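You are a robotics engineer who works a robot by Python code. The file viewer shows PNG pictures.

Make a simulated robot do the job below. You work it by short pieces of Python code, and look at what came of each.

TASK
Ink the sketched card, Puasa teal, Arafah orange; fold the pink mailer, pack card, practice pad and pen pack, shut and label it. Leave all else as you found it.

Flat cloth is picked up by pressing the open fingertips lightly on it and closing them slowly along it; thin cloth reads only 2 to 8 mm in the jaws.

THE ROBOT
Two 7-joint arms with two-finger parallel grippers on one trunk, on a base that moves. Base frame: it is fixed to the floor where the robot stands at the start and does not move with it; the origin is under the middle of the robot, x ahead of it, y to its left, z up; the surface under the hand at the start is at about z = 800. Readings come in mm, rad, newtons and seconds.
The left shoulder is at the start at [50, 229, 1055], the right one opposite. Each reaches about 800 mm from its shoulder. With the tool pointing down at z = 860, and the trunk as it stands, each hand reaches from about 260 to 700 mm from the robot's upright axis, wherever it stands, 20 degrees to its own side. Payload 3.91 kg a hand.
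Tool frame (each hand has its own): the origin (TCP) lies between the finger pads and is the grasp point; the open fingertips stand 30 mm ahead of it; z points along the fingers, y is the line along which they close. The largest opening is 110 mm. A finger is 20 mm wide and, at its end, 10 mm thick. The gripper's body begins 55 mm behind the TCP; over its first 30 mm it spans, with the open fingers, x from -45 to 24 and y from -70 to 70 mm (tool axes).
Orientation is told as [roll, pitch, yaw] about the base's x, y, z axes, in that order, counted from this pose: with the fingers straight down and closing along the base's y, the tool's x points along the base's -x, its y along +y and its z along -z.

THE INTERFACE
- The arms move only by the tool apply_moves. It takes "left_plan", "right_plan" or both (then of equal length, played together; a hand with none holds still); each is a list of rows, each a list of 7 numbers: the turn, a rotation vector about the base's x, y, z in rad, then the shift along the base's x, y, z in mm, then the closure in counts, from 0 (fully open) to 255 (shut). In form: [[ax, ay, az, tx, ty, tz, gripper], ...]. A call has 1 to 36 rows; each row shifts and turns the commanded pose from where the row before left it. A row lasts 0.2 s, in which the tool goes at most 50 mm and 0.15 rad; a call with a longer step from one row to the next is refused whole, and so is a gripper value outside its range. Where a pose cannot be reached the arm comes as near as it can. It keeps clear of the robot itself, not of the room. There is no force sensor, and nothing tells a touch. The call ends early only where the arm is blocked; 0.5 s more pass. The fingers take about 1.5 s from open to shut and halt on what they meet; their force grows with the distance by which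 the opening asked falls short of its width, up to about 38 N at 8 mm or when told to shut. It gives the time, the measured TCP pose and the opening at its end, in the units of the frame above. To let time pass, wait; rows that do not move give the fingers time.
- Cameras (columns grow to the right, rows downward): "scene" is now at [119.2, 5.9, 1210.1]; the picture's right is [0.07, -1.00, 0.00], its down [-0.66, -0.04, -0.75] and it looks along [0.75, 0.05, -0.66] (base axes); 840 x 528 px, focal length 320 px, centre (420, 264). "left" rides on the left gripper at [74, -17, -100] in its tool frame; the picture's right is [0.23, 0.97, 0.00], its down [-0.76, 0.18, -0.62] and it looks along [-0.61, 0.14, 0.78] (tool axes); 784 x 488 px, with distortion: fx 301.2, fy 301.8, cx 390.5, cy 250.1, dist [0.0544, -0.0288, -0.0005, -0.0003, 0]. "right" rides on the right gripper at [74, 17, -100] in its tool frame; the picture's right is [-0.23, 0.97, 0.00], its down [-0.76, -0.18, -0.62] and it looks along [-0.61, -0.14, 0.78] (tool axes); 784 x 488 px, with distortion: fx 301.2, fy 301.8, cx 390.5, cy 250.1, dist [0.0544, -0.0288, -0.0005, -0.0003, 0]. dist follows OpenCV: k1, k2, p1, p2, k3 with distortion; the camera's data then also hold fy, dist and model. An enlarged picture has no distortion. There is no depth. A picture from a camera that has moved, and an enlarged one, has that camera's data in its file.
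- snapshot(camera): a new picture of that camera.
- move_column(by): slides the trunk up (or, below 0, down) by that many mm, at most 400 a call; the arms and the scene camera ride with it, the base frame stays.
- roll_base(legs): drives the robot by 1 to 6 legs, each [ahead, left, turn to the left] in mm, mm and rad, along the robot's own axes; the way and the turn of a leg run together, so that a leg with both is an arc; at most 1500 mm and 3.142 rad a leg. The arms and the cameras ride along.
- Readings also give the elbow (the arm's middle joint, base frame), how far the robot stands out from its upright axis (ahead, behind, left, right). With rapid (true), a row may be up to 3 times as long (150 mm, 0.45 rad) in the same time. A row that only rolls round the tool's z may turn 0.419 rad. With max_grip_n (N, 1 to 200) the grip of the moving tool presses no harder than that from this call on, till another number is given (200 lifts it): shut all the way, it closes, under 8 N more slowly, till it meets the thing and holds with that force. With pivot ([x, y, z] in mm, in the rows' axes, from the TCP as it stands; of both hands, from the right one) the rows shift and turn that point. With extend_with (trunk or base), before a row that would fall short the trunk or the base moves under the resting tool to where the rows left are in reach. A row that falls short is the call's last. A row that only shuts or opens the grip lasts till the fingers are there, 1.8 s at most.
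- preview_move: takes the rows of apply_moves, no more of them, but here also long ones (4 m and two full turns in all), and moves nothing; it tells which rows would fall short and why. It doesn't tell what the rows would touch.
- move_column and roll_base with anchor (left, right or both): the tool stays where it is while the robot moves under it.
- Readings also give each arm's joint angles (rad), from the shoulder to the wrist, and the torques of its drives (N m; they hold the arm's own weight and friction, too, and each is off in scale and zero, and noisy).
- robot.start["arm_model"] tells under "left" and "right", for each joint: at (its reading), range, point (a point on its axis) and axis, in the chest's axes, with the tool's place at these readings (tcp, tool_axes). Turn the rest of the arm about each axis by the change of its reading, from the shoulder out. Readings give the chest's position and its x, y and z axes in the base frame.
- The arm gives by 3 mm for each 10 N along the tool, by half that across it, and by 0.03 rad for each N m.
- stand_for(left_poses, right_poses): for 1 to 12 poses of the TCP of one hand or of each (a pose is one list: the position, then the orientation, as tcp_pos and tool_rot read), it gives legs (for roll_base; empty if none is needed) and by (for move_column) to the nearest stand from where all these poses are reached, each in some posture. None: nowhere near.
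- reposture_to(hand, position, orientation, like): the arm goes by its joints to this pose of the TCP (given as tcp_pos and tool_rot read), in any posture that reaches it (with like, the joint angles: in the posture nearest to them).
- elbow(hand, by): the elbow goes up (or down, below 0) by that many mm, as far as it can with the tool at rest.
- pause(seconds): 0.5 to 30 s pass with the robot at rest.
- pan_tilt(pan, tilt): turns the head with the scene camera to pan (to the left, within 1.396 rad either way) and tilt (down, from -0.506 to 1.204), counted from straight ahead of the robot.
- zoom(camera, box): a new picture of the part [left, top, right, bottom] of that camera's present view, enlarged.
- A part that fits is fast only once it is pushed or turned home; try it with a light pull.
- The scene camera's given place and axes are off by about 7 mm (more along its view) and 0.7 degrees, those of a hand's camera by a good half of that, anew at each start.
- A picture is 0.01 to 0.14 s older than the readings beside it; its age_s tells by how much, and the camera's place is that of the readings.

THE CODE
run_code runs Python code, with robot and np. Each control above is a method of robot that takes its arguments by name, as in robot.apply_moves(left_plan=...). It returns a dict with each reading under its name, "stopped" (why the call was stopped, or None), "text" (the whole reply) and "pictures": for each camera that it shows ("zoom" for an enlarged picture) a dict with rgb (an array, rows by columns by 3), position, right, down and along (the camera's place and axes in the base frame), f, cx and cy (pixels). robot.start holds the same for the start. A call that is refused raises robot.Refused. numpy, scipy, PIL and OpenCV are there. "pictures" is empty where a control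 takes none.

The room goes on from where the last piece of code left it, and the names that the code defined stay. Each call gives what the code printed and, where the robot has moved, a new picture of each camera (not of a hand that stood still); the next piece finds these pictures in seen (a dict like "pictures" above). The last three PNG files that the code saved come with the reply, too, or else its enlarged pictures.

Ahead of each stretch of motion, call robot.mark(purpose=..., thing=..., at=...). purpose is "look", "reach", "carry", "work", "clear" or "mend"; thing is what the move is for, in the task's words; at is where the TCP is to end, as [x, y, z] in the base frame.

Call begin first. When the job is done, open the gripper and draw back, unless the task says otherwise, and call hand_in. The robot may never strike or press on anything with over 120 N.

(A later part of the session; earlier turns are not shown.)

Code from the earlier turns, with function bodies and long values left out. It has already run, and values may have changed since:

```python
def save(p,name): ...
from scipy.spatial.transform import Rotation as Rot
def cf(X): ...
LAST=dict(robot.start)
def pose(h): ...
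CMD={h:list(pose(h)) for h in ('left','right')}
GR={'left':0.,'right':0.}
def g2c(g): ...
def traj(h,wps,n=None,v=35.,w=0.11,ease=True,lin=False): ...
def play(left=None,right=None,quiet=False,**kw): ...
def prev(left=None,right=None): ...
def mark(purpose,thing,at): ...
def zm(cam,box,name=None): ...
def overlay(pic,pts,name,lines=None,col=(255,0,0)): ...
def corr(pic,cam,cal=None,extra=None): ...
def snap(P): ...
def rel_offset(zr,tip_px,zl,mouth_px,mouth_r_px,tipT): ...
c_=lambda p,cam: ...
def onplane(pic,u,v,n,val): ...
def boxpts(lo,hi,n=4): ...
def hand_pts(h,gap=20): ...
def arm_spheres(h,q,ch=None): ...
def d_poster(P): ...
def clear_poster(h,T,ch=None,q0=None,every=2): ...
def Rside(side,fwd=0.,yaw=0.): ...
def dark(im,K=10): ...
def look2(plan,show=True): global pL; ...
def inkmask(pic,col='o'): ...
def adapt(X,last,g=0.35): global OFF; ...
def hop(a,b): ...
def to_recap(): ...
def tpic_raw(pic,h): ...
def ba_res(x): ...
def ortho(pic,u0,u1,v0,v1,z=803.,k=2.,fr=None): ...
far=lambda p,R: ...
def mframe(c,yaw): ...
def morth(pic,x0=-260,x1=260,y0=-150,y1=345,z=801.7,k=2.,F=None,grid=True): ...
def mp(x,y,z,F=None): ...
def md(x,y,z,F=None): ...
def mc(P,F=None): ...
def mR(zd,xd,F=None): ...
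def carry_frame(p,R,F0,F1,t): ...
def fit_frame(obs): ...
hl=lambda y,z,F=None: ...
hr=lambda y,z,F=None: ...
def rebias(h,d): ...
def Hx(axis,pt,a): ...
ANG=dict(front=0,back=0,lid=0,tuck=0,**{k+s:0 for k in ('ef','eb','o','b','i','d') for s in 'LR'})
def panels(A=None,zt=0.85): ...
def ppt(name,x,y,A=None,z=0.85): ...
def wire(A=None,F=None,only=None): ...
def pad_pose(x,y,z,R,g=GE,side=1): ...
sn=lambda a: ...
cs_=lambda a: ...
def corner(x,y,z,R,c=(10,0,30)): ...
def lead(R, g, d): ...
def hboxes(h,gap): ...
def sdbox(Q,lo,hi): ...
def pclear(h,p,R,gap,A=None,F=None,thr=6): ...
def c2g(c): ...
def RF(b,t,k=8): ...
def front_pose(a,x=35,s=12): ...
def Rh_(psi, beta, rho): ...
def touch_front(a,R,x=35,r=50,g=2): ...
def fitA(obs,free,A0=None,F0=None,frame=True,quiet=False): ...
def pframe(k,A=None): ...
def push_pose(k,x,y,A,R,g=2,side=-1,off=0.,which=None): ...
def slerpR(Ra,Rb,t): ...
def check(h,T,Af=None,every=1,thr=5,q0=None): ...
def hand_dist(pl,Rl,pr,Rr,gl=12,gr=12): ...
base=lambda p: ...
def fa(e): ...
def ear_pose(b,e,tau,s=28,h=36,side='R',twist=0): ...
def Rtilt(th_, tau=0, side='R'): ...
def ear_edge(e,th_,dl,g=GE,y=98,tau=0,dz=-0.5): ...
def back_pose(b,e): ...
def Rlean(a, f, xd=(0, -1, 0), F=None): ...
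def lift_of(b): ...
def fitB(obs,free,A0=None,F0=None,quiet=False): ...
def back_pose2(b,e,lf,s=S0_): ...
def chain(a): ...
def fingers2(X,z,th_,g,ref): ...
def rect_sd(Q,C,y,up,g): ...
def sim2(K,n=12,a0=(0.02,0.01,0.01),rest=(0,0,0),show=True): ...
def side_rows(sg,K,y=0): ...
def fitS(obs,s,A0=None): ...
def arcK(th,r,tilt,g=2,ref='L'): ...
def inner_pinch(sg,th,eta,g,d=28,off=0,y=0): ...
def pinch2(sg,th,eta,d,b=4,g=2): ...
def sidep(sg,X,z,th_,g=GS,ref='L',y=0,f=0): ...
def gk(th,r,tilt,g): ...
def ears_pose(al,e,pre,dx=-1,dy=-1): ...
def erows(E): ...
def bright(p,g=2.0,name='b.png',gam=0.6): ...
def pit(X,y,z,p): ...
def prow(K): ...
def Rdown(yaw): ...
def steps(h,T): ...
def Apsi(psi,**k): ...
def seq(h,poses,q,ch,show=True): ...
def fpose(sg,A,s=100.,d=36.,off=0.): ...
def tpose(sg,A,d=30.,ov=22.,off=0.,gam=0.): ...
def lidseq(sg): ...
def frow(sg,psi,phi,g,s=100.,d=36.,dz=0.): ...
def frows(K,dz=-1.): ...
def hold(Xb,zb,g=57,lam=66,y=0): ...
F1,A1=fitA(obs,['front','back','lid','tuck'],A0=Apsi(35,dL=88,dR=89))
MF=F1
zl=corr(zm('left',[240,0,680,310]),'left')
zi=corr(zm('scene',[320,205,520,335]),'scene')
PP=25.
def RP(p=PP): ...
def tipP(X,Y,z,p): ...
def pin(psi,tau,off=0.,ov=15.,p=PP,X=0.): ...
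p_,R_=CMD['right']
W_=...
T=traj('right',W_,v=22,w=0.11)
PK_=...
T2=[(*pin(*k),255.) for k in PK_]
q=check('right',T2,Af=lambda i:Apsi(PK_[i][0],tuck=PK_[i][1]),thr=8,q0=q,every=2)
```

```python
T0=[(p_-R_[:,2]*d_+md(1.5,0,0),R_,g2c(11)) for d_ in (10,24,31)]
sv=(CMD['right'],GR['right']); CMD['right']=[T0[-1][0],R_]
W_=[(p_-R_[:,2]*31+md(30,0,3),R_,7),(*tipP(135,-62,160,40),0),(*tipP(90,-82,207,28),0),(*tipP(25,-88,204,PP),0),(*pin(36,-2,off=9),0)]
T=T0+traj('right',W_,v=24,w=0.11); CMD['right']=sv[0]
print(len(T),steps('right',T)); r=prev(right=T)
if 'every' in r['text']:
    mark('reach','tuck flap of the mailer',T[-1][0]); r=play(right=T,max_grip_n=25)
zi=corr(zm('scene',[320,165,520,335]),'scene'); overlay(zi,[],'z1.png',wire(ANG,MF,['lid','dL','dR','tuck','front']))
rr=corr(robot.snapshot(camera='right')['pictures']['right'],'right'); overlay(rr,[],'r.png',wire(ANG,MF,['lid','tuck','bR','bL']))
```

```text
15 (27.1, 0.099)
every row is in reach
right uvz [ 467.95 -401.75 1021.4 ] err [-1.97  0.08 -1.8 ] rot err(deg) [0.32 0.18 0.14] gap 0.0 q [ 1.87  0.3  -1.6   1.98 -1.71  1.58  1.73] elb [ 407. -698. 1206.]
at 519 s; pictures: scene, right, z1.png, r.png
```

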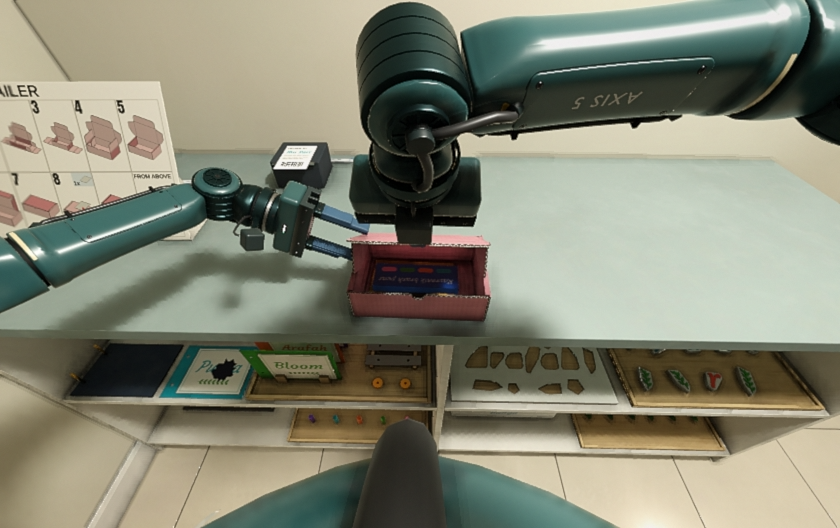

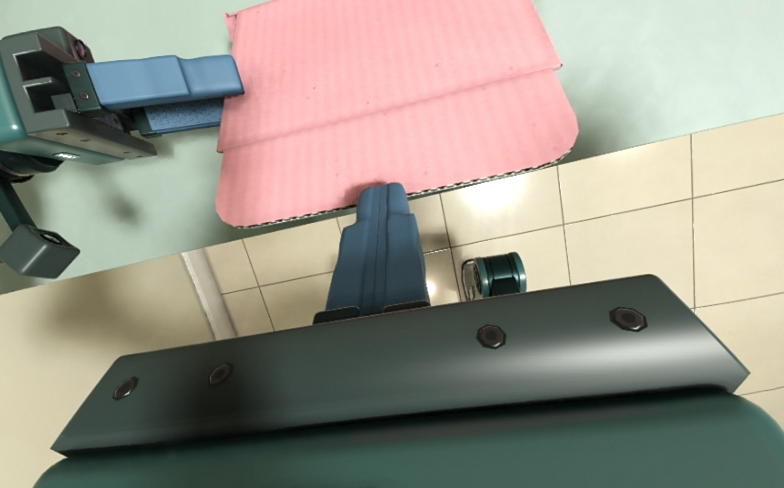

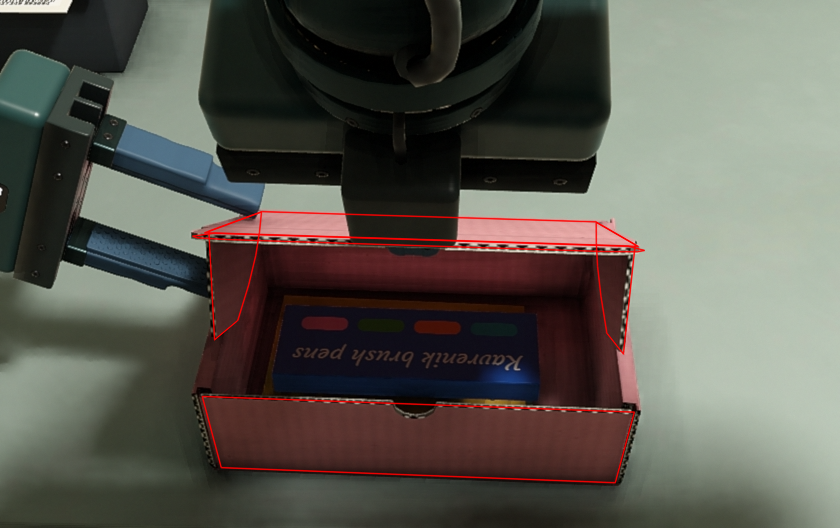

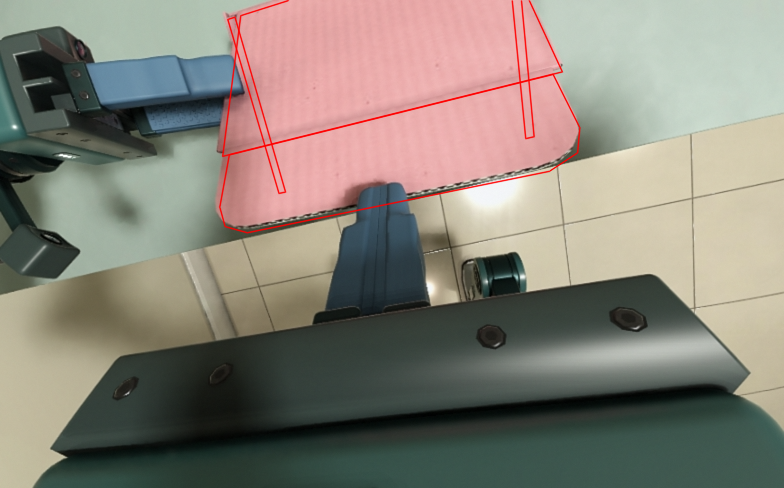

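```python
def pinrows(K,dy): return [(pin(*k)[0]+md(0,d_,0),RP(),255.) for k,d_ in zip(K,dy)]
T=[(pin(36,-2,off=4)[0]+md(0,3,0),RP(),255.)]+pinrows(PK_[:8],[3.5,3.5,3.5,3.3,3,2.8,2.5,2.3])
mark('work','tuck flap of the mailer',T[-1][0]); r=play(right=T,max_grip_n=25)
A_=Apsi(34,tuck=70)
zi=corr(zm('scene',[320,185,520,335]),'scene'); overlay(zi,[],'z1.png',wire(A_,MF,['lid','dL','dR','tuck','front']))
l=corr(robot.snapshot(camera='left')['pictures']['left'],'left'); overlay(l,[],'l.png',wire(A_,MF,['lid','dL','tuck','front']))
```

```text
right uvz [ 469.33 -402.82  939.7 ] err [ 0.22 -1.01 -1.63] rot err(deg) [0.32 0.18 0.14] gap 0.0 q [ 1.73  0.28 -1.73  2.02 -1.91  1.49  1.82] elb [ 419. -695. 1162.]
at 521 s; pictures: scene, right, z1.png, l.png
```

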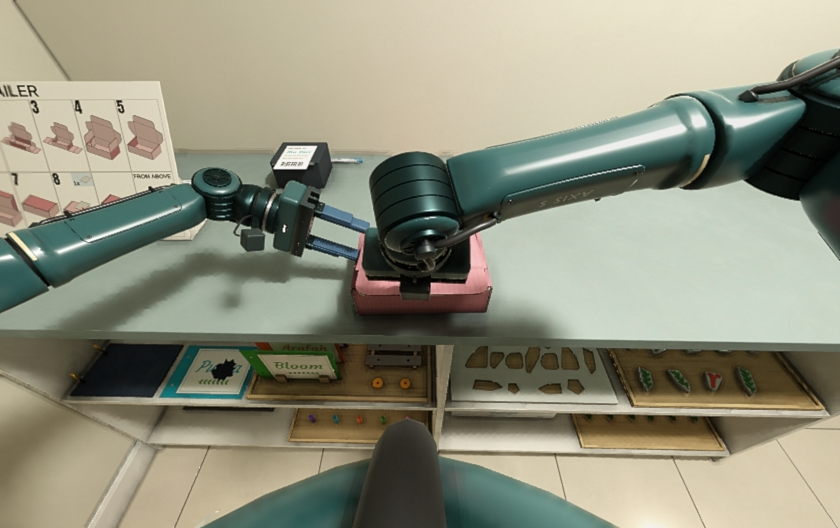

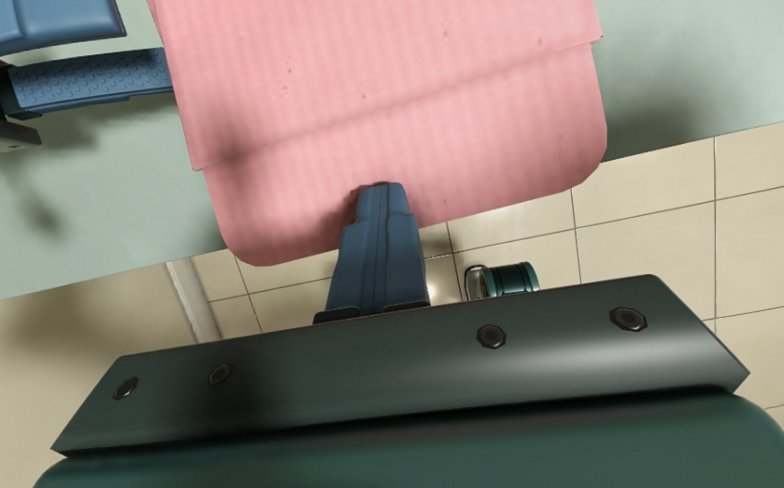

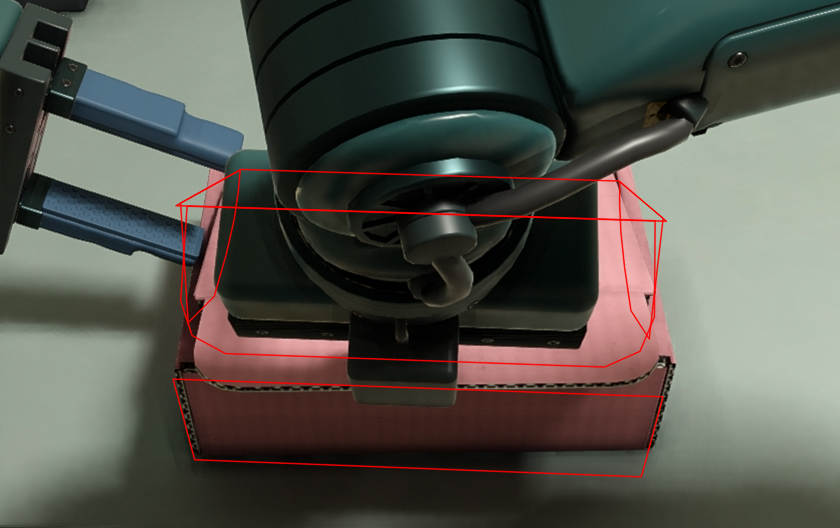

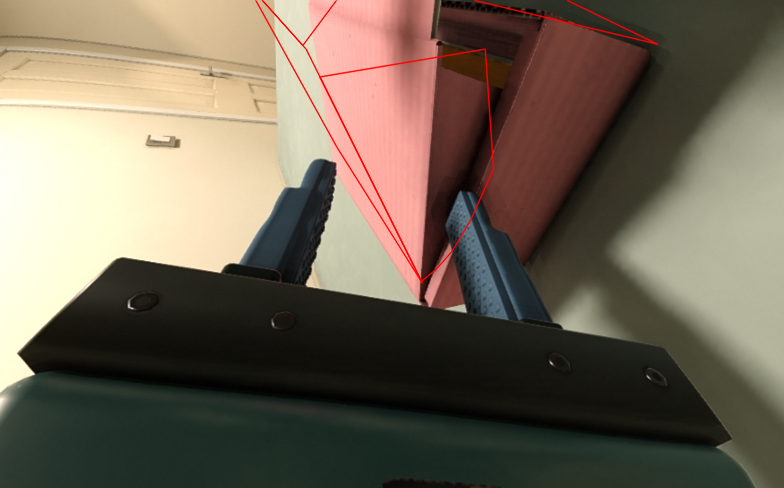

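```python
rr=corr(robot.snapshot(camera='right')['pictures']['right'],'right')
zl=corr(zm('left',[290,0,690,320]),'left'); save(zl,'z2.png'); save(zi:=corr(zm('scene',[335,225,505,325]),'scene'),'z1.png')
```

```text
at 521 s; pictures: z2.png, z1.png
```

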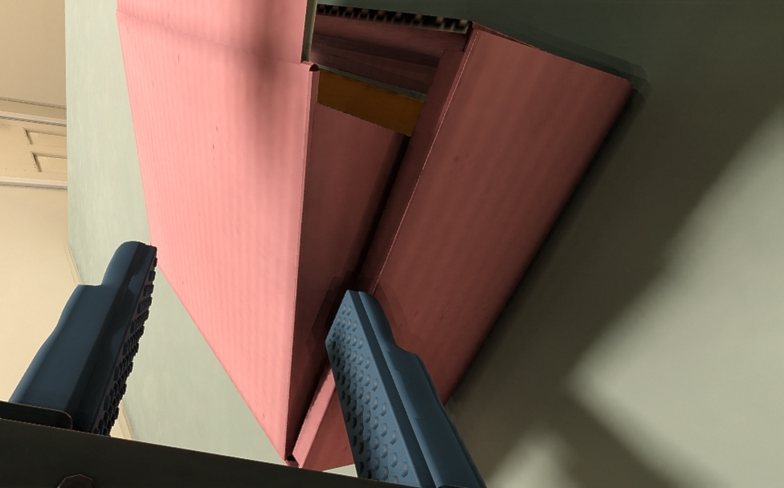

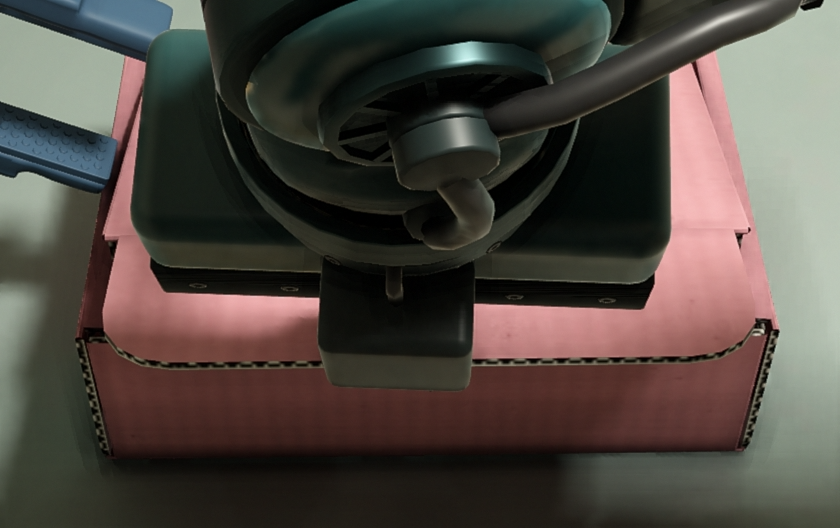

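```python
obs=[(zi,(109,457),'floor',(-112.3,-73.2,0.5)),(zi,(746,450),'floor',(112.3,-73.2,0.5)),(zi,(79,338),'oL',(-176.8,-73.2,0.85)),(zi,(776,331),'oR',(176.8,-73.2,0.85)),(zi,(104,238),'lid',(-100.2,276.8,0.0)),(zi,(749,231),'lid',(100.2,276.8,0.0)),(zi,(150,365),'tuck',(-76,336.8,0.85)),(zi,(708,359),'tuck',(76,336.8,0.85)),
 (zl,(631,82),'floor',(-112.3,-73.2,0.8)),(zl,(475,25),'oL',(-176.8,-73.2,0.0)),(zl,(303,470),'oL',(-176.8,73.2,0.0)),(zl,(314,67),'lid',(-100.2,276.8,0.85)),(rr,(193,169),'lid',(-100.2,276.8,0.0)),(rr,(602,40),'lid',(100.2,276.8,0.0)),(rr,(256,266),'tuck',(-76,336.8,0.0)),(rr,(567,189),'tuck',(76,336.8,0.0))]
F1,A1=fitA(obs,['back','lid','tuck'],A0=Apsi(15,tuck=10))
print(180-A1['back']-A1['lid'])
MF=F1; ANG.update({k:float(v) for k,v in A1.items()})
p_,R_=pose('right'); f_,Rp_=pframe('tuck'); be=p_+R_@np.array([10,0,30.]); print('tips',mc(p_+R_[:,2]*30),'back edge in tuck coords',Rp_.T@(be-f_(0,276.8)))
overlay(zi,[],'z1.png',wire(ANG,MF,['lid','tuck','front','oR']))
```

```text
centre [ 582.3 -405.1] yaw 1.44 {'back': np.float64(85.8), 'lid': np.float64(80.9), 'tuck': np.float64(2.6)} res [-5.3  0.8  2.6  2.3 -0.9 -2.1  0.4 -0.5  0.3 -3.6  1.4 -1.2  9.1 -2.8 -4.8 -1.2  5.6 -0.1  4.7  4.3 -3.5  2.4  3.3  0.7  2.5  0.3  1.3 -0.9 10.1  3.6  5.4
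  5.3]
13.30793353394624
tips [  -4.55 -100.29  112.47] back edge in tuck coords [ -4.03  34.76 -12.71]
at 521 s; pictures: z1.png
```

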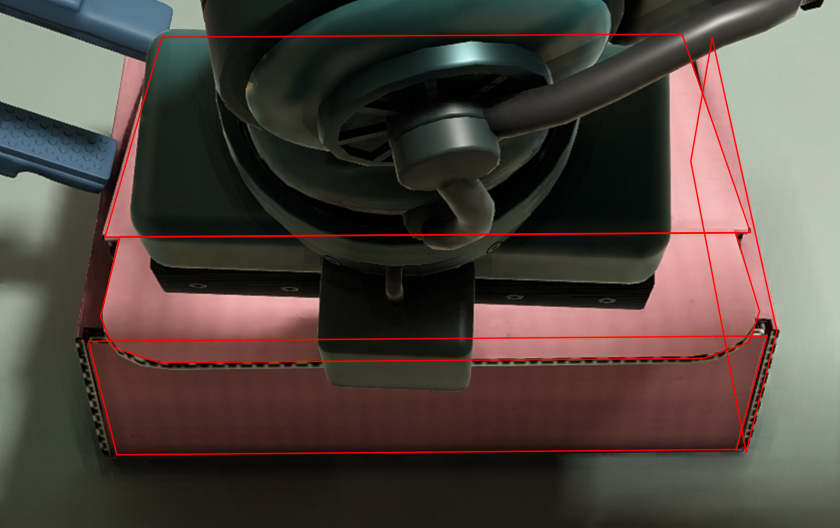

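```python
def backstop(Y,z=40,lam=20,X=-5,p=-2):
    R=Rot.from_rotvec(md(1,0,0)*np.radians(p)).as_matrix()@Rlean(-lam,0); return mp(X,Y,z)-30*R[:,2],R
print([md(0,1,0)@backstop(87.5)[1][:,2]])
p_,R_=CMD['left']; pb,Rb=backstop(87.5)
W_=[(p_+md(-3,0,16),R_,57),(p_+md(-6,45,40),slerpR(R_,Rb,0.3),50),(pb+md(-55,16,50),slerpR(R_,Rb,0.8),42),(pb+md(-6,14,12),Rb,40),(pb+md(0,7,0),Rb,40),(pb+md(0,0.5,0),Rb,40)]
TL=traj('left',W_,v=20,w=0.11); print(len(TL),steps('left',TL)); q=check('left',TL,thr=12); r=prev(left=TL)
from scipy.optimize import brentq
ANG['back']=88.
def psi_c(beta,Yc=-75.6,zc=66.):
    Yh=72+64.8*cs_(ANG['back'])
    return brentq(lambda ps:((Yh-140*cs_(ps))-Yc)*(-sn(beta))+(65.7+140*sn(ps)-zc)*cs_(beta)-1.15,-2,20)
DC=31.5
def tk(psi,tau,off=0.):
    A=Apsi(psi,tuck=tau); R=RP()
    if tau-psi<PP: c=mp(*ppt('tuck',-3,276.8+DC+20,A,-0.3))+10*R[:,0]
    else: c=mp(*ppt('tuck',-3,276.8+DC,A,-0.3))-10*R[:,0]
    return c-(30+off)*R[:,2],R
KA_=[(10,3),(5,3),(1,3)]+[(psi_c(b),psi_c(b)+b) for b in (9,17,25,33,41,48,54,59,62)]
KC_=[(14.5,77.5),(19.5,83),(24,87.5),(27,92),(28,98),(27.3,102.5),(25,103.5),(21,102),(18,100),(16,99)]
print(np.round(KA_,1).tolist())
sv=CMD['left'],GR['left']; CMD['left']=[pb,Rb]; GR['left']=g2c(40)
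KK=KA_+KC_; T2=[(*tk(*k),255.) for k in KK]; print(mc(CMD['right'][0])); check('right',T2,Af=lambda i:Apsi(KK[i][0],tuck=KK[i][1]),thr=6,every=2)
print(pclear('left',pb,Rb,40,Apsi(28,tuck=98),thr=30))
CMD['left'],GR['left']=sv
```

```text
[np.float64(-0.032794799520482296)]
14 (21.9, 0.088)
0 [-123.   -3.  117.] [ 1.22  0.79 -1.41  1.38  2.51 -1.03  0.1 ] e 0.0 elb z 1039 {'f+:lid': 6.4, 'f+:oL': 2.7, 'f+:bL': 2.7, 'f+:iL': 6.1, 'f+:dL': 5.8} hands 102
1 [-126.    1.  131.] [ 1.28  0.79 -1.43  1.39  2.47 -1.04  0.17] e 0.0 elb z 1052 {} hands 110
2 [-128.   19.  142.] [ 1.37  0.74 -1.47  1.32  2.41 -1.09  0.24] e 0.0 elb z 1068 {} hands 124
3 [-128.   39.  147.] [ 1.43  0.68 -1.51  1.22  2.36 -1.14  0.28] e 0.0 elb z 1082 {} hands 123
4 [-123.   56.  146.] [ 1.48  0.6  -1.55  1.13  2.31 -1.18  0.31] e 0.0 elb z 1091 {} hands 120
5 [-112.   73.  141.] [ 1.51  0.51 -1.58  1.02  2.27 -1.21  0.34] e 0.0 elb z 1099 {} hands 115
6 [-98.  88. 134.] [ 1.54  0.4  -1.62  0.89  2.23 -1.24  0.35] e 0.0 elb z 1104 {} hands 111
7 [-84. 100. 126.] [ 1.55  0.29 -1.66  0.77  2.19 -1.27  0.36] e 0.0 elb z 1107 {} hands 109
8 [-70. 104. 118.] [ 1.56  0.21 -1.7   0.69  2.15 -1.29  0.39] e 0.0 elb z 1110 {} hands 99
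9 [-56. 105. 109.] [ 1.56  0.14 -1.73  0.64  2.13 -1.29  0.41] e 0.0 elb z 1108 {} hands 87
10 [-39. 104.  97.] [ 1.55  0.07 -1.75  0.58  2.1  -1.29  0.43] e 0.0 elb z 1104 {} hands 74
11 [-25. 103.  85.] [ 1.53 -0.   -1.78  0.5   2.08 -1.3   0.44] e 0.0 elb z 1099 {} hands 67
12 [-16.  97.  69.] [ 1.51 -0.02 -1.79  0.52  2.07 -1.27  0.46] e 0.0 elb z 1092 {'f+:back': 9.6, 'f+b:back': 9.4, 'f-:back': 9.4, 'f+:lid': 10.4, 'f+b:lid': 9.4, 'f-:lid': 9.4} hands 70
13 [-15.  89.  68.] [ 1.52  0.03 -1.8   0.63  2.06 -1.24  0.52] e 0.0 elb z 1096 {'f+:back': 1.5, 'f+b:back': 1.2, 'f-:back': 1.2, 'f-b:back': 7.5, 'f+:lid': 5.1, 'f+b:lid': 1.2, 'f-:lid': 1.2, 'f-b:lid': 7.5} hands 66
every row is in reach
[[10.0, 3.0], [5.0, 3.0], [1.0, 3.0], [1.2, 10.2], [1.9, 18.9], [2.6, 27.6], [3.4, 36.4], [4.4, 45.4], [5.6, 53.6], [7.1, 61.1], [9.0, 68.0], [10.6, 72.6]]
[  -6.1  -113.06  141.33]
0 [  -3. -118.  129.] [ 1.72  0.3  -1.75  2.05 -1.94  1.46  1.79] e 0.0 elb z 1156 {'f+:tuck': 0.4, 'f-:tuck': 0.4} hands 59
2 [  -3. -121.   99.] [ 1.66  0.29 -1.81  2.04 -2.02  1.44  1.82] e 0.0 elb z 1139 {'f+:tuck': 0.4, 'f-:tuck': 0.4} hands 44
4 [  -3. -119.   88.] [ 1.64  0.29 -1.83  2.03 -2.05  1.42  1.82] e 0.0 elb z 1133 {'f+:tuck': 0.4, 'f-:tuck': 0.4} hands 40
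6 [  -3. -114.   81.] [ 1.63  0.28 -1.84  2.01 -2.06  1.41  1.81] e 0.0 elb z 1129 {'f+:tuck': 0.5, 'f-:tuck': 0.5} hands 34
8 [  -3. -109.   80.] [ 1.63  0.29 -1.84  1.99 -2.06  1.4   1.8 ] e 0.0 elb z 1128 {'f+:tuck': 0.8, 'f-:tuck': 0.8} hands 29
10 [  -3. -103.   84.] [ 1.64  0.29 -1.83  1.98 -2.05  1.39  1.78] e 0.0 elb z 1131 {'f+:tuck': 0.9, 'f-:tuck': 0.9} hands 25
12 [ -3. -98.  96.] [ 1.66  0.29 -1.81  1.97 -2.02  1.4   1.75] e 0.0 elb z 1137 {'f+:tuck': 1.0, 'f-:tuck': 1.0} hands 25
14 [ -3. -90. 118.] [ 1.69  0.3  -1.78  1.95 -1.96  1.41  1.71] e 0.0 elb z 1149 {'f+:tuck': 1.0, 'f-:tuck': 1.0} hands 37
16 [ -3. -83. 125.] [ 1.71  0.3  -1.77  1.93 -1.95  1.41  1.68] e 0.0 elb z 1152 {'f+:tuck': 1.0, 'f-:tuck': 1.0} hands 40
18 [ -3. -82. 117.] [ 1.69  0.3  -1.78  1.92 -1.96  1.4   1.68] e 0.0 elb z 1148 {'f+:tuck': 1.0, 'f-:tuck': 1.0} hands 33
20 [ -3. -86. 101.] [ 1.66  0.3  -1.8   1.93 -2.    1.39  1.71] e 0.0 elb z 1139 {'f+:front': 6.0, 'f-:front': 6.0, 'f+:tuck': 0.9, 'f-:tuck': 0.9} hands 23
21 [ -3. -87.  96.] [ 1.66  0.29 -1.81  1.93 -2.01  1.39  1.72] e 0.0 elb z 1137 {'f+:front': 2.0, 'f-:front': 2.0, 'f+:tuck': 0.9, 'f-:tuck': 0.9} hands 20
{'f+:floor': 28.9, 'f+:back': 3.3, 'f+b:back': 3.3, 'f-:back': 3.3, 'f-b:back': 8.2, 'f+:lid': 6.2, 'f+b:lid': 3.3, 'f-:lid': 3.3, 'f-b:lid': 8.2, 'body:lid': 24.7, 'body:dL': 26.5, 'f+:table': 29.4}
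at 521 s; pictures: scene
```

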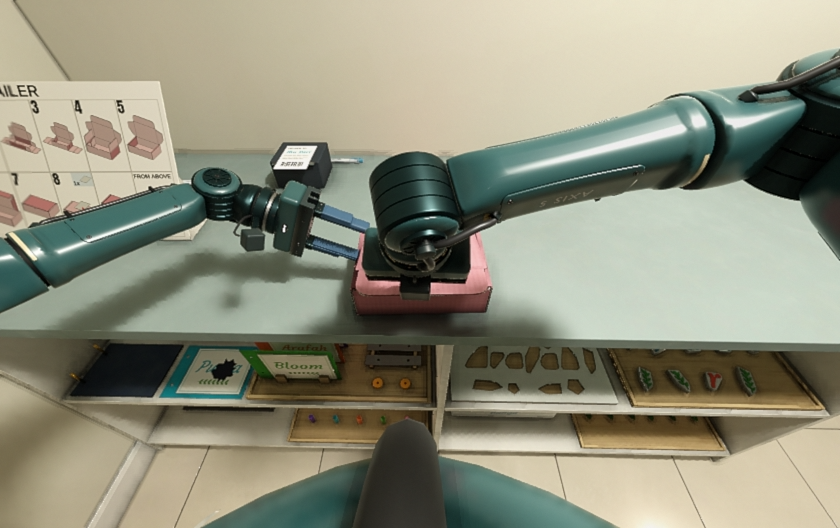

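```python
pb,Rb=backstop(84.5,z=40,lam=24,X=-14)
W_=[(p_+md(-3,0,16),R_,57),(p_+md(-6,45,40),slerpR(R_,Rb,0.3),50),(pb+md(-50,19,50),slerpR(R_,Rb,0.8),42),(pb+md(-6,16,12),Rb,40),(pb+md(0,9,0),Rb,40),(pb+md(0,0.5,0),Rb,40)]
TL=traj('left',W_,v=20,w=0.11); print(len(TL),steps('left',TL)); r=prev(left=TL)
print(min(hand_dist(pb,Rb,t[0],t[1],40,0)[0] for t in T2),pclear('left',pb,Rb,40,Apsi(28,tuck=98),thr=20))
mark('mend','back wall of the mailer',pb)
r=play(left=TL,max_grip_n=200)
l=corr(robot.snapshot(camera='left')['pictures']['left'],'left'); overlay(l,[],'l.png',wire(ANG|{'back':88,'lid':180-88-13.3},MF,['lid','back','bL','bR']))
zi=corr(zm('scene',[335,225,505,325]),'scene'); overlay(zi,[],'z1.png',wire(Apsi(13.3,tuck=2.6),MF,['lid','tuck','front']))
```

```text
13 (23.0, 0.085)
every row is in reach
38.27390132481002 {'f+:back': 0.3, 'f+b:back': 0.3, 'f-:back': 0.3, 'f-b:back': 7.7, 'f+:lid': 7.0, 'f+b:lid': 0.3, 'f-:lid': 0.3, 'f-b:lid': 7.3, 'body:lid': 18.1, 'body:dL': 18.1}
left uvz [ 670.52 -374.54  869.3 ] err [2.96 2.18 1.91] rot err(deg) [ 0.4  -0.27 -0.08] gap 40.3 q [ 1.51  0.12 -1.78  0.73  2.08 -1.19  0.5 ] elb [ 417. -155. 1096.]
at 524 s; pictures: scene, left, l.png, z1.png
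```

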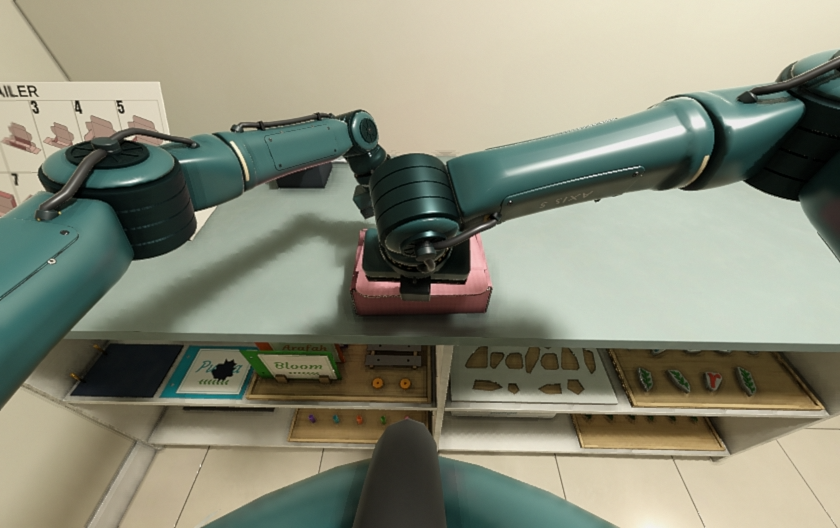

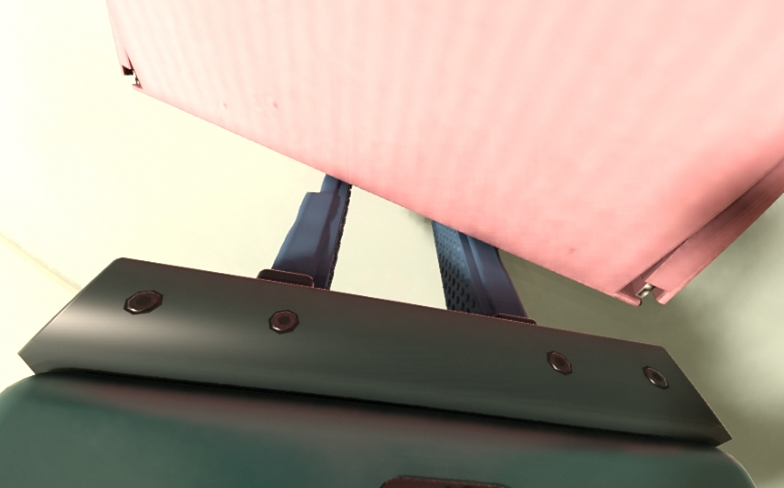

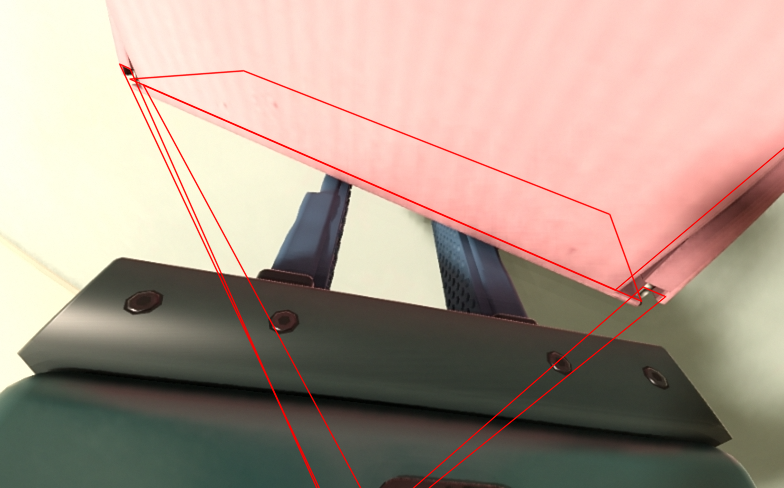

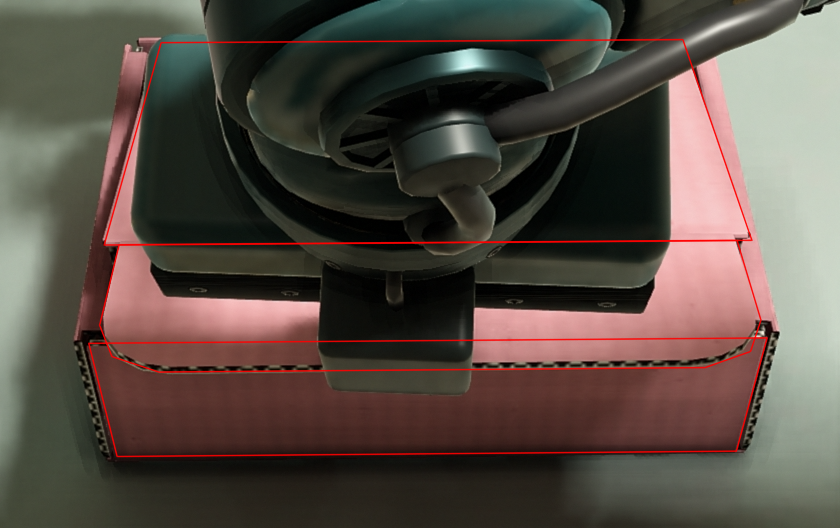

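```python
ANG['back']=86.5
KA_=[(10,3),(5,3),(1,3)]+[(psi_c(b),psi_c(b)+b) for b in (9,17,25,33,41,48,54,58)]
print(np.round(KA_,1).tolist())
T=[(*tk(*k),255.) for k in KA_]
mark('work','tuck flap of the mailer',T[-1][0]); r=play(right=T,max_grip_n=25)
A_=Apsi(KA_[-1][0],tuck=KA_[-1][1])
zi=corr(zm('scene',[335,225,505,335]),'scene'); overlay(zi,[],'z1.png',wire(A_,MF,['lid','tuck','front']))
rr=corr(robot.snapshot(camera='right')['pictures']['right'],'right'); overlay(rr,[],'r.png',wire(A_,MF,['lid','tuck','bR','bL']))
print(cf(pose('left')[0]-CMD['left'][0]))
```

```text
[[10.0, 3.0], [5.0, 3.0], [1.0, 3.0], [1.4, 10.4], [2.1, 19.1], [2.9, 27.9], [3.8, 36.8], [5.1, 46.1], [6.5, 54.5], [8.3, 62.3], [10.0, 68.0]]
right uvz [ 477.02 -404.23  886.1 ] err [-3.91  0.38 -0.68] rot err(deg) [0.29 0.77 0.56] gap 0.0 q [ 1.66  0.29 -1.83  1.99 -2.02  1.38  1.77] elb [ 417. -699. 1133.]
[4.42 2.61 1.41]
at 527 s; pictures: scene, right, z1.png, r.png
```

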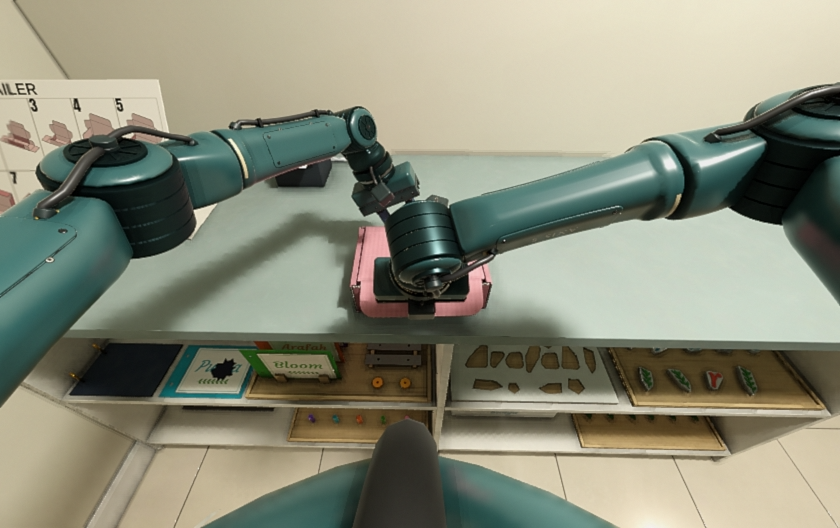

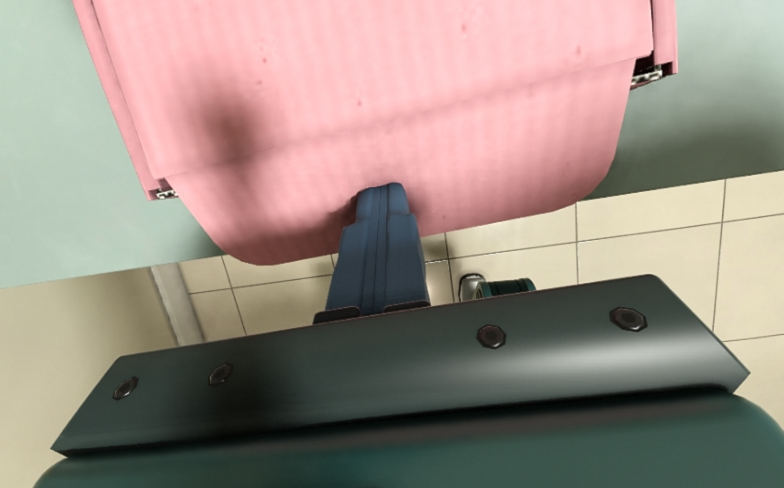

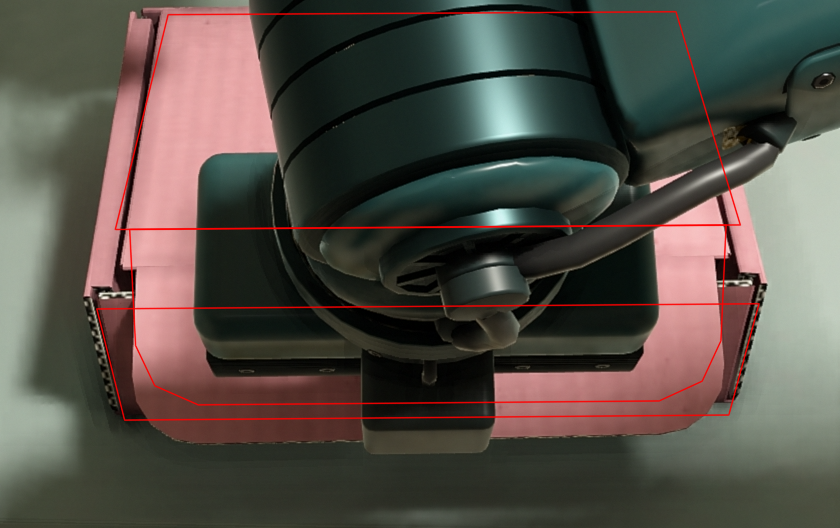

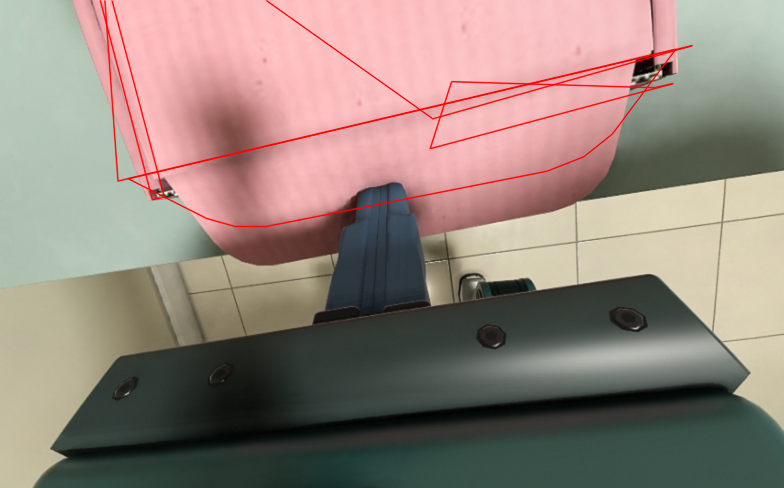

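```python
l=corr(robot.snapshot(camera='left')['pictures']['left'],'left'); save(l,'l.png')
za=corr(zm('right',[600,0,720,120]),'right'); save(za,'z2.png')
zb=corr(zm('scene',[345,268,385,308]),'scene'); save(zb,'z3.png')
print(LAST['right_joint torques'],LAST['left_joint torques'])
```

```text
[14.27, 2.4, 2.51, -3.24, -2.1, 0.08, -0.06] [17.3, -3.41, 5.37, 2.19, 1.5, -1.06, 0.2]
at 527 s; pictures: l.png, z2.png, z3.png
```

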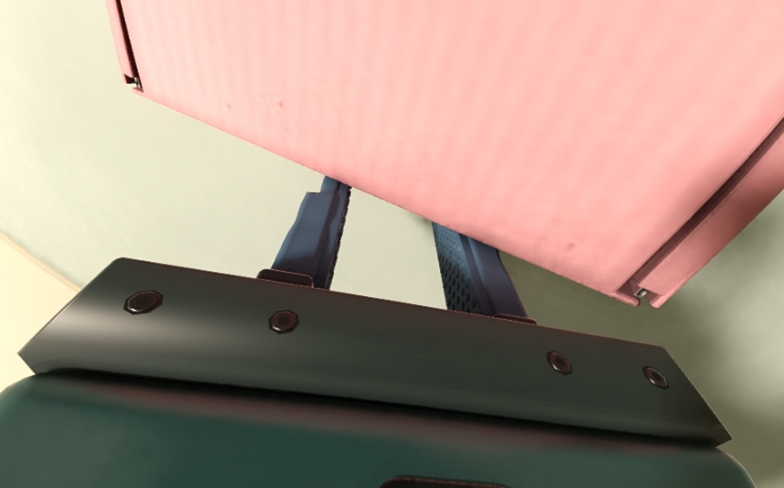

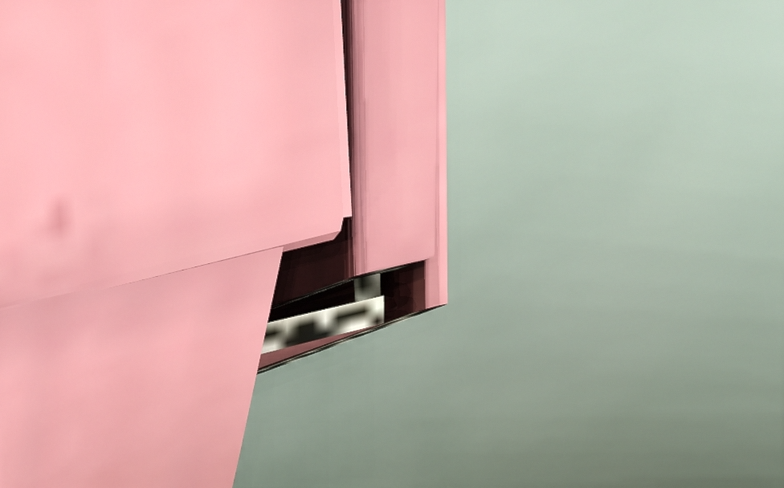

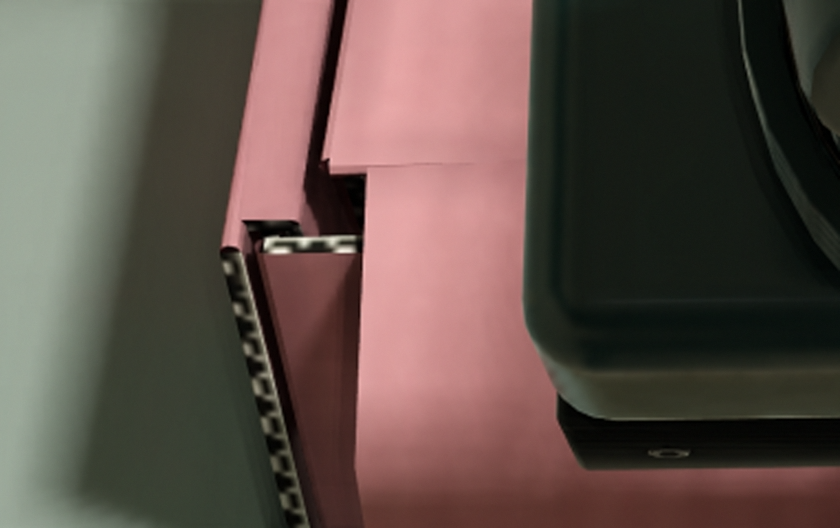

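```python
zi=corr(zm('scene',[335,225,505,335]),'scene')
obs=[(zb,(231,252),'oL',(-176.8,-73.2,0.85)),(zb,(264,246),'front',(-108,-136.8,0.85)),(zb,(328,165),'lid',(-100.2,276.8,0.5)),(zi,(764,284),'oR',(176.8,-73.2,0.85)),(zi,(729,257),'lid',(100.2,276.8,0.5)),(zi,(188,443),'tuck',(-76,336.8,0.85)),(zi,(660,434),'tuck',(76,336.8,0.85)),(zi,(134,13),'oL',(-176.8,73.2,0.85)),
 (za,(440,306),'oR',(176.8,-73.2,0.5)),(za,(384,309),'front',(108,-136.8,0.85)),(za,(343,228),'lid',(100.2,276.8,0.3)),(rr,(256,266),'tuck',(-76,336.8,0.0)),(rr,(574,202),'tuck',(76,336.8,0.0)),(rr,(150,199),'oL',(-176.8,-73.2,0.5)),(rr,(154,178),'lid',(-100.2,276.8,0.3)),
 (l,(658,305),'oL',(-176.8,73.2,0.5)),(l,(128,84),'oR',(176.8,73.2,0.5)),(l,(637,301),'back',(-108,136.8,0.85)),(l,(137,90),'back',(108,136.8,0.85))]
F1,A1=fitA(obs,['front','back','lid','tuck'],A0=Apsi(2,tuck=32))
print(180-A1['back']-A1['lid'])
MF=F1; ANG.update({k:float(v) for k,v in A1.items()})
p_,R_=pose('right'); f_,Rp_=pframe('tuck'); be=p_+R_@np.array([10,0,30.]); print('tips',mc(p_+R_[:,2]*30),'back edge',mc(be),'in tuck coords',Rp_.T@(be-f_(0,276.8)),'hinge',ppt('tuck',0,276.8))
print('left tips',mc(pose('left')[0]+pose('left')[1][:,2]*30))
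overlay(zi,[],'z1.png',wire(ANG,MF,['lid','tuck','front']))
```

```text
centre [ 587.1 -403.7] yaw 2.56 {'front': np.float64(89.9), 'back': np.float64(87.6), 'lid': np.float64(89.8), 'tuck': np.float64(25.5)} res [  3.2  -1.9  -0.7   1.   -0.4  -0.7   0.9  -1.9   1.1  -4.3   3.8   3.5  13.3   0.4  -1.4  -0.3  -8.5   1.9  -0.7  -0.6  -0.5  -3.8  14.7   4.4 -13.   12.3
   2.7   2.8   1.8   1.8  -5.9  -1.9  -2.    0.4  -1.3  -1.2  -2.3   0.4]
2.5986092596760244
tips [ -4.44 -97.69  58.74] back edge [ -4.33 -88.57  62.85] in tuck coords [-4.33 25.15 -0.77] hinge [  0.   -65.1   71.94]
left tips [-13.8   85.33  41.32]
at 527 s; pictures: z1.png
```

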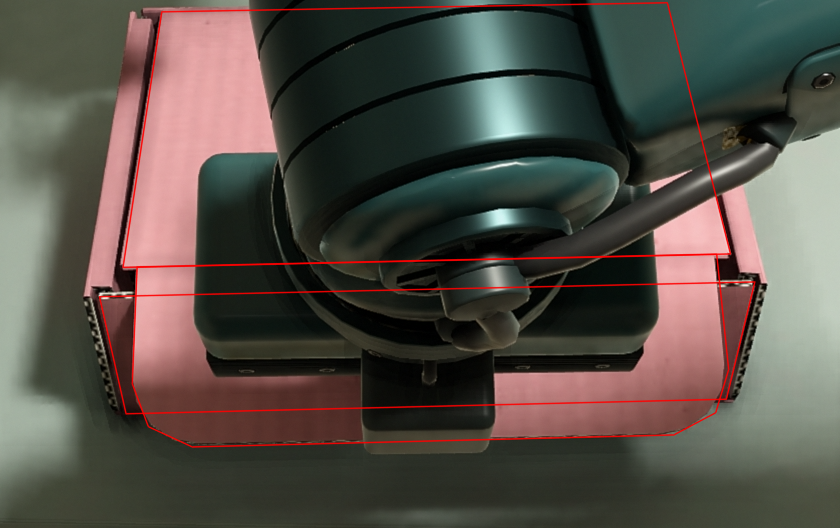

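```python
DC=25.3
def tk(psi,tau,p,dy=0.,dz=0.,X=-4.):
    A=Apsi(psi,tuck=tau); R=RP(p)
    if tau-psi<p: c=mp(*ppt('tuck',X,276.8+DC+20,A,-0.3))+10*R[:,0]
    else: c=mp(*ppt('tuck',X,276.8+DC,A,-0.3))-10*R[:,0]
    return c-30*R[:,2]+md(0,dy,dz),R
KB_=[(psi_c(b,-73.),psi_c(b,-73.)+b,p) for b,p in ((26,31),(31,38),(37,45),(43,51),(48,56),(52,59),(55,60))]
KC_=[(13,69,60),(19,77,60),(24,84,60),(27,91,60),(28,98,59),(27.3,103,57),(25,104,55),(21,102.5,53),(17,100,51),(15,99,50)]
print(np.round(KB_,1).tolist())
KK=KB_+KC_; T2=[(*tk(*k,dy=3),255.) for k in KK]; print(mc(CMD['right'][0]),steps('right',T2)); check('right',T2,Af=lambda i:Apsi(KK[i][0],tuck=KK[i][1]),thr=6,every=1); r=prev(right=T2)
```

```text
[[2.2, 28.2, 31.0], [2.6, 33.6, 38.0], [3.2, 40.2, 45.0], [3.8, 46.8, 51.0], [4.6, 52.6, 56.0], [5.3, 57.3, 59.0], [5.9, 60.9, 60.0]]
[  -3.85 -106.11   86.78] (16.9, 0.122)
0 [  -4. -110.   83.] [ 1.65  0.27 -1.88  2.04 -2.17  1.41  1.86] e 0.0 elb z 1132 {'f+:tuck': -1.0, 'f-:tuck': -1.0} hands 49
1 [  -4. -112.   79.] [ 1.66  0.24 -1.94  2.09 -2.32  1.45  1.97] e 0.0 elb z 1131 {'f+:tuck': -1.2, 'f-:tuck': -1.2} hands 64
2 [  -4. -113.   75.] [ 1.64  0.21 -2.    2.12 -2.47  1.52  2.07] e 0.0 elb z 1126 {'f+:tuck': -1.4, 'f-:tuck': -1.4} hands 79
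3 [  -4. -113.   72.] [ 1.64  0.17 -2.07  2.13 -2.58  1.57  2.16] e 0.0 elb z 1124 {'f+:tuck': -1.6, 'f-:tuck': -1.6} hands 92
4 [  -4. -112.   69.] [ 1.62  0.14 -2.11  2.13 -2.68  1.63  2.21] e 0.0 elb z 1118 {'f+:tuck': -1.7, 'f-:tuck': -1.7} hands 102
5 [  -4. -111.   67.] [ 1.61  0.12 -2.14  2.12 -2.73  1.67  2.24] e 0.0 elb z 1114 {'f+:tuck': -1.9, 'f-:tuck': -1.9} hands 108
6 [  -4. -109.   67.] [ 1.61  0.11 -2.15  2.12 -2.75  1.68  2.25] e 0.0 elb z 1113 {'f+:front': 5.6, 'f-:front': 5.6, 'f+:tuck': -2.0, 'f-:tuck': -2.0} hands 109
7 [  -4. -106.   84.] [ 1.64  0.13 -2.12  2.14 -2.71  1.67  2.22] e 0.0 elb z 1125 {'f+:tuck': -2.1, 'f-:tuck': -2.1} hands 99
8 [  -4. -101.   97.] [ 1.67  0.14 -2.09  2.14 -2.69  1.66  2.2 ] e 0.0 elb z 1134 {'f+:tuck': -2.2, 'f-:tuck': -2.2} hands 86
9 [ -4. -95. 108.] [ 1.7   0.16 -2.07  2.14 -2.66  1.64  2.17] e 0.0 elb z 1142 {'f+:tuck': -2.3, 'f-:tuck': -2.3} hands 75
10 [ -4. -90. 113.] [ 1.71  0.17 -2.06  2.14 -2.65  1.63  2.16] e 0.0 elb z 1146 {'f+:tuck': -2.2, 'f-:tuck': -2.2} hands 68
11 [ -4. -86. 115.] [ 1.72  0.18 -2.05  2.13 -2.63  1.61  2.14] e 0.0 elb z 1148 {'f+:tuck': -2.0, 'f-:tuck': -2.0} hands 66
12 [ -4. -85. 114.] [ 1.72  0.19 -2.04  2.12 -2.59  1.58  2.12] e 0.0 elb z 1149 {'f+:tuck': -1.7, 'f-:tuck': -1.7} hands 67
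13 [ -4. -85. 109.] [ 1.71  0.19 -2.03  2.11 -2.57  1.55  2.1 ] e 0.0 elb z 1148 {'f+:tuck': -1.6, 'f-:tuck': -1.6} hands 71
14 [ -4. -88. 101.] [ 1.7   0.2  -2.03  2.1  -2.55  1.54  2.1 ] e 0.0 elb z 1144 {'f+:tuck': -1.4, 'f-:tuck': -1.4} hands 78
15 [ -4. -90.  93.] [ 1.69  0.2  -2.03  2.09 -2.53  1.52  2.09] e 0.0 elb z 1140 {'f+:front': 0.0, 'f-:front': 0.0, 'f+:tuck': -1.3, 'f-:tuck': -1.3} hands 76
16 [ -4. -91.  88.] [ 1.68  0.2  -2.03  2.09 -2.52  1.51  2.08] e 0.0 elb z 1138 {'f+:front': -2.0, 'f-:front': -2.0, 'f+:tuck': -1.2, 'f-:tuck': -1.2} hands 74
every row is in reach
at 527 s; pictures: scene
```

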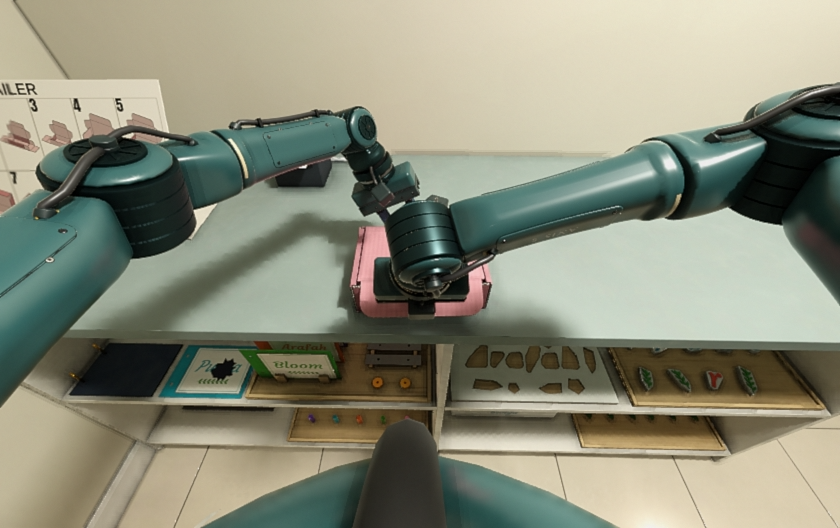

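```python
T=[(*tk(*k,dy=3,dz=-0.5),255.) for k in KB_]
mark('work','tuck flap of the mailer',T[-1][0]); r=play(right=T,max_grip_n=25)
A_=Apsi(KB_[-1][0],tuck=KB_[-1][1])
zi=corr(zm('scene',[335,225,505,335]),'scene'); overlay(zi,[],'z1.png',wire(A_,MF,['lid','tuck','front']))
rr=corr(robot.snapshot(camera='right')['pictures']['right'],'right'); overlay(rr,[],'r.png',wire(A_,MF,['lid','tuck','bR','bL']))
print(cf(pose('left')[0]-CMD['left'][0]))
```

```text
right uvz [ 474.94 -403.98  865.8 ] err [-2.7   0.63 -0.95] rot err(deg) [-0.1   0.75  0.58] gap 0.0 q [ 1.56  0.13 -2.14  2.12 -2.78  1.68  2.21] elb [ 425. -650. 1107.]
[4.08 3.15 1.01]
at 528 s; pictures: scene, right, z1.png, r.png
```

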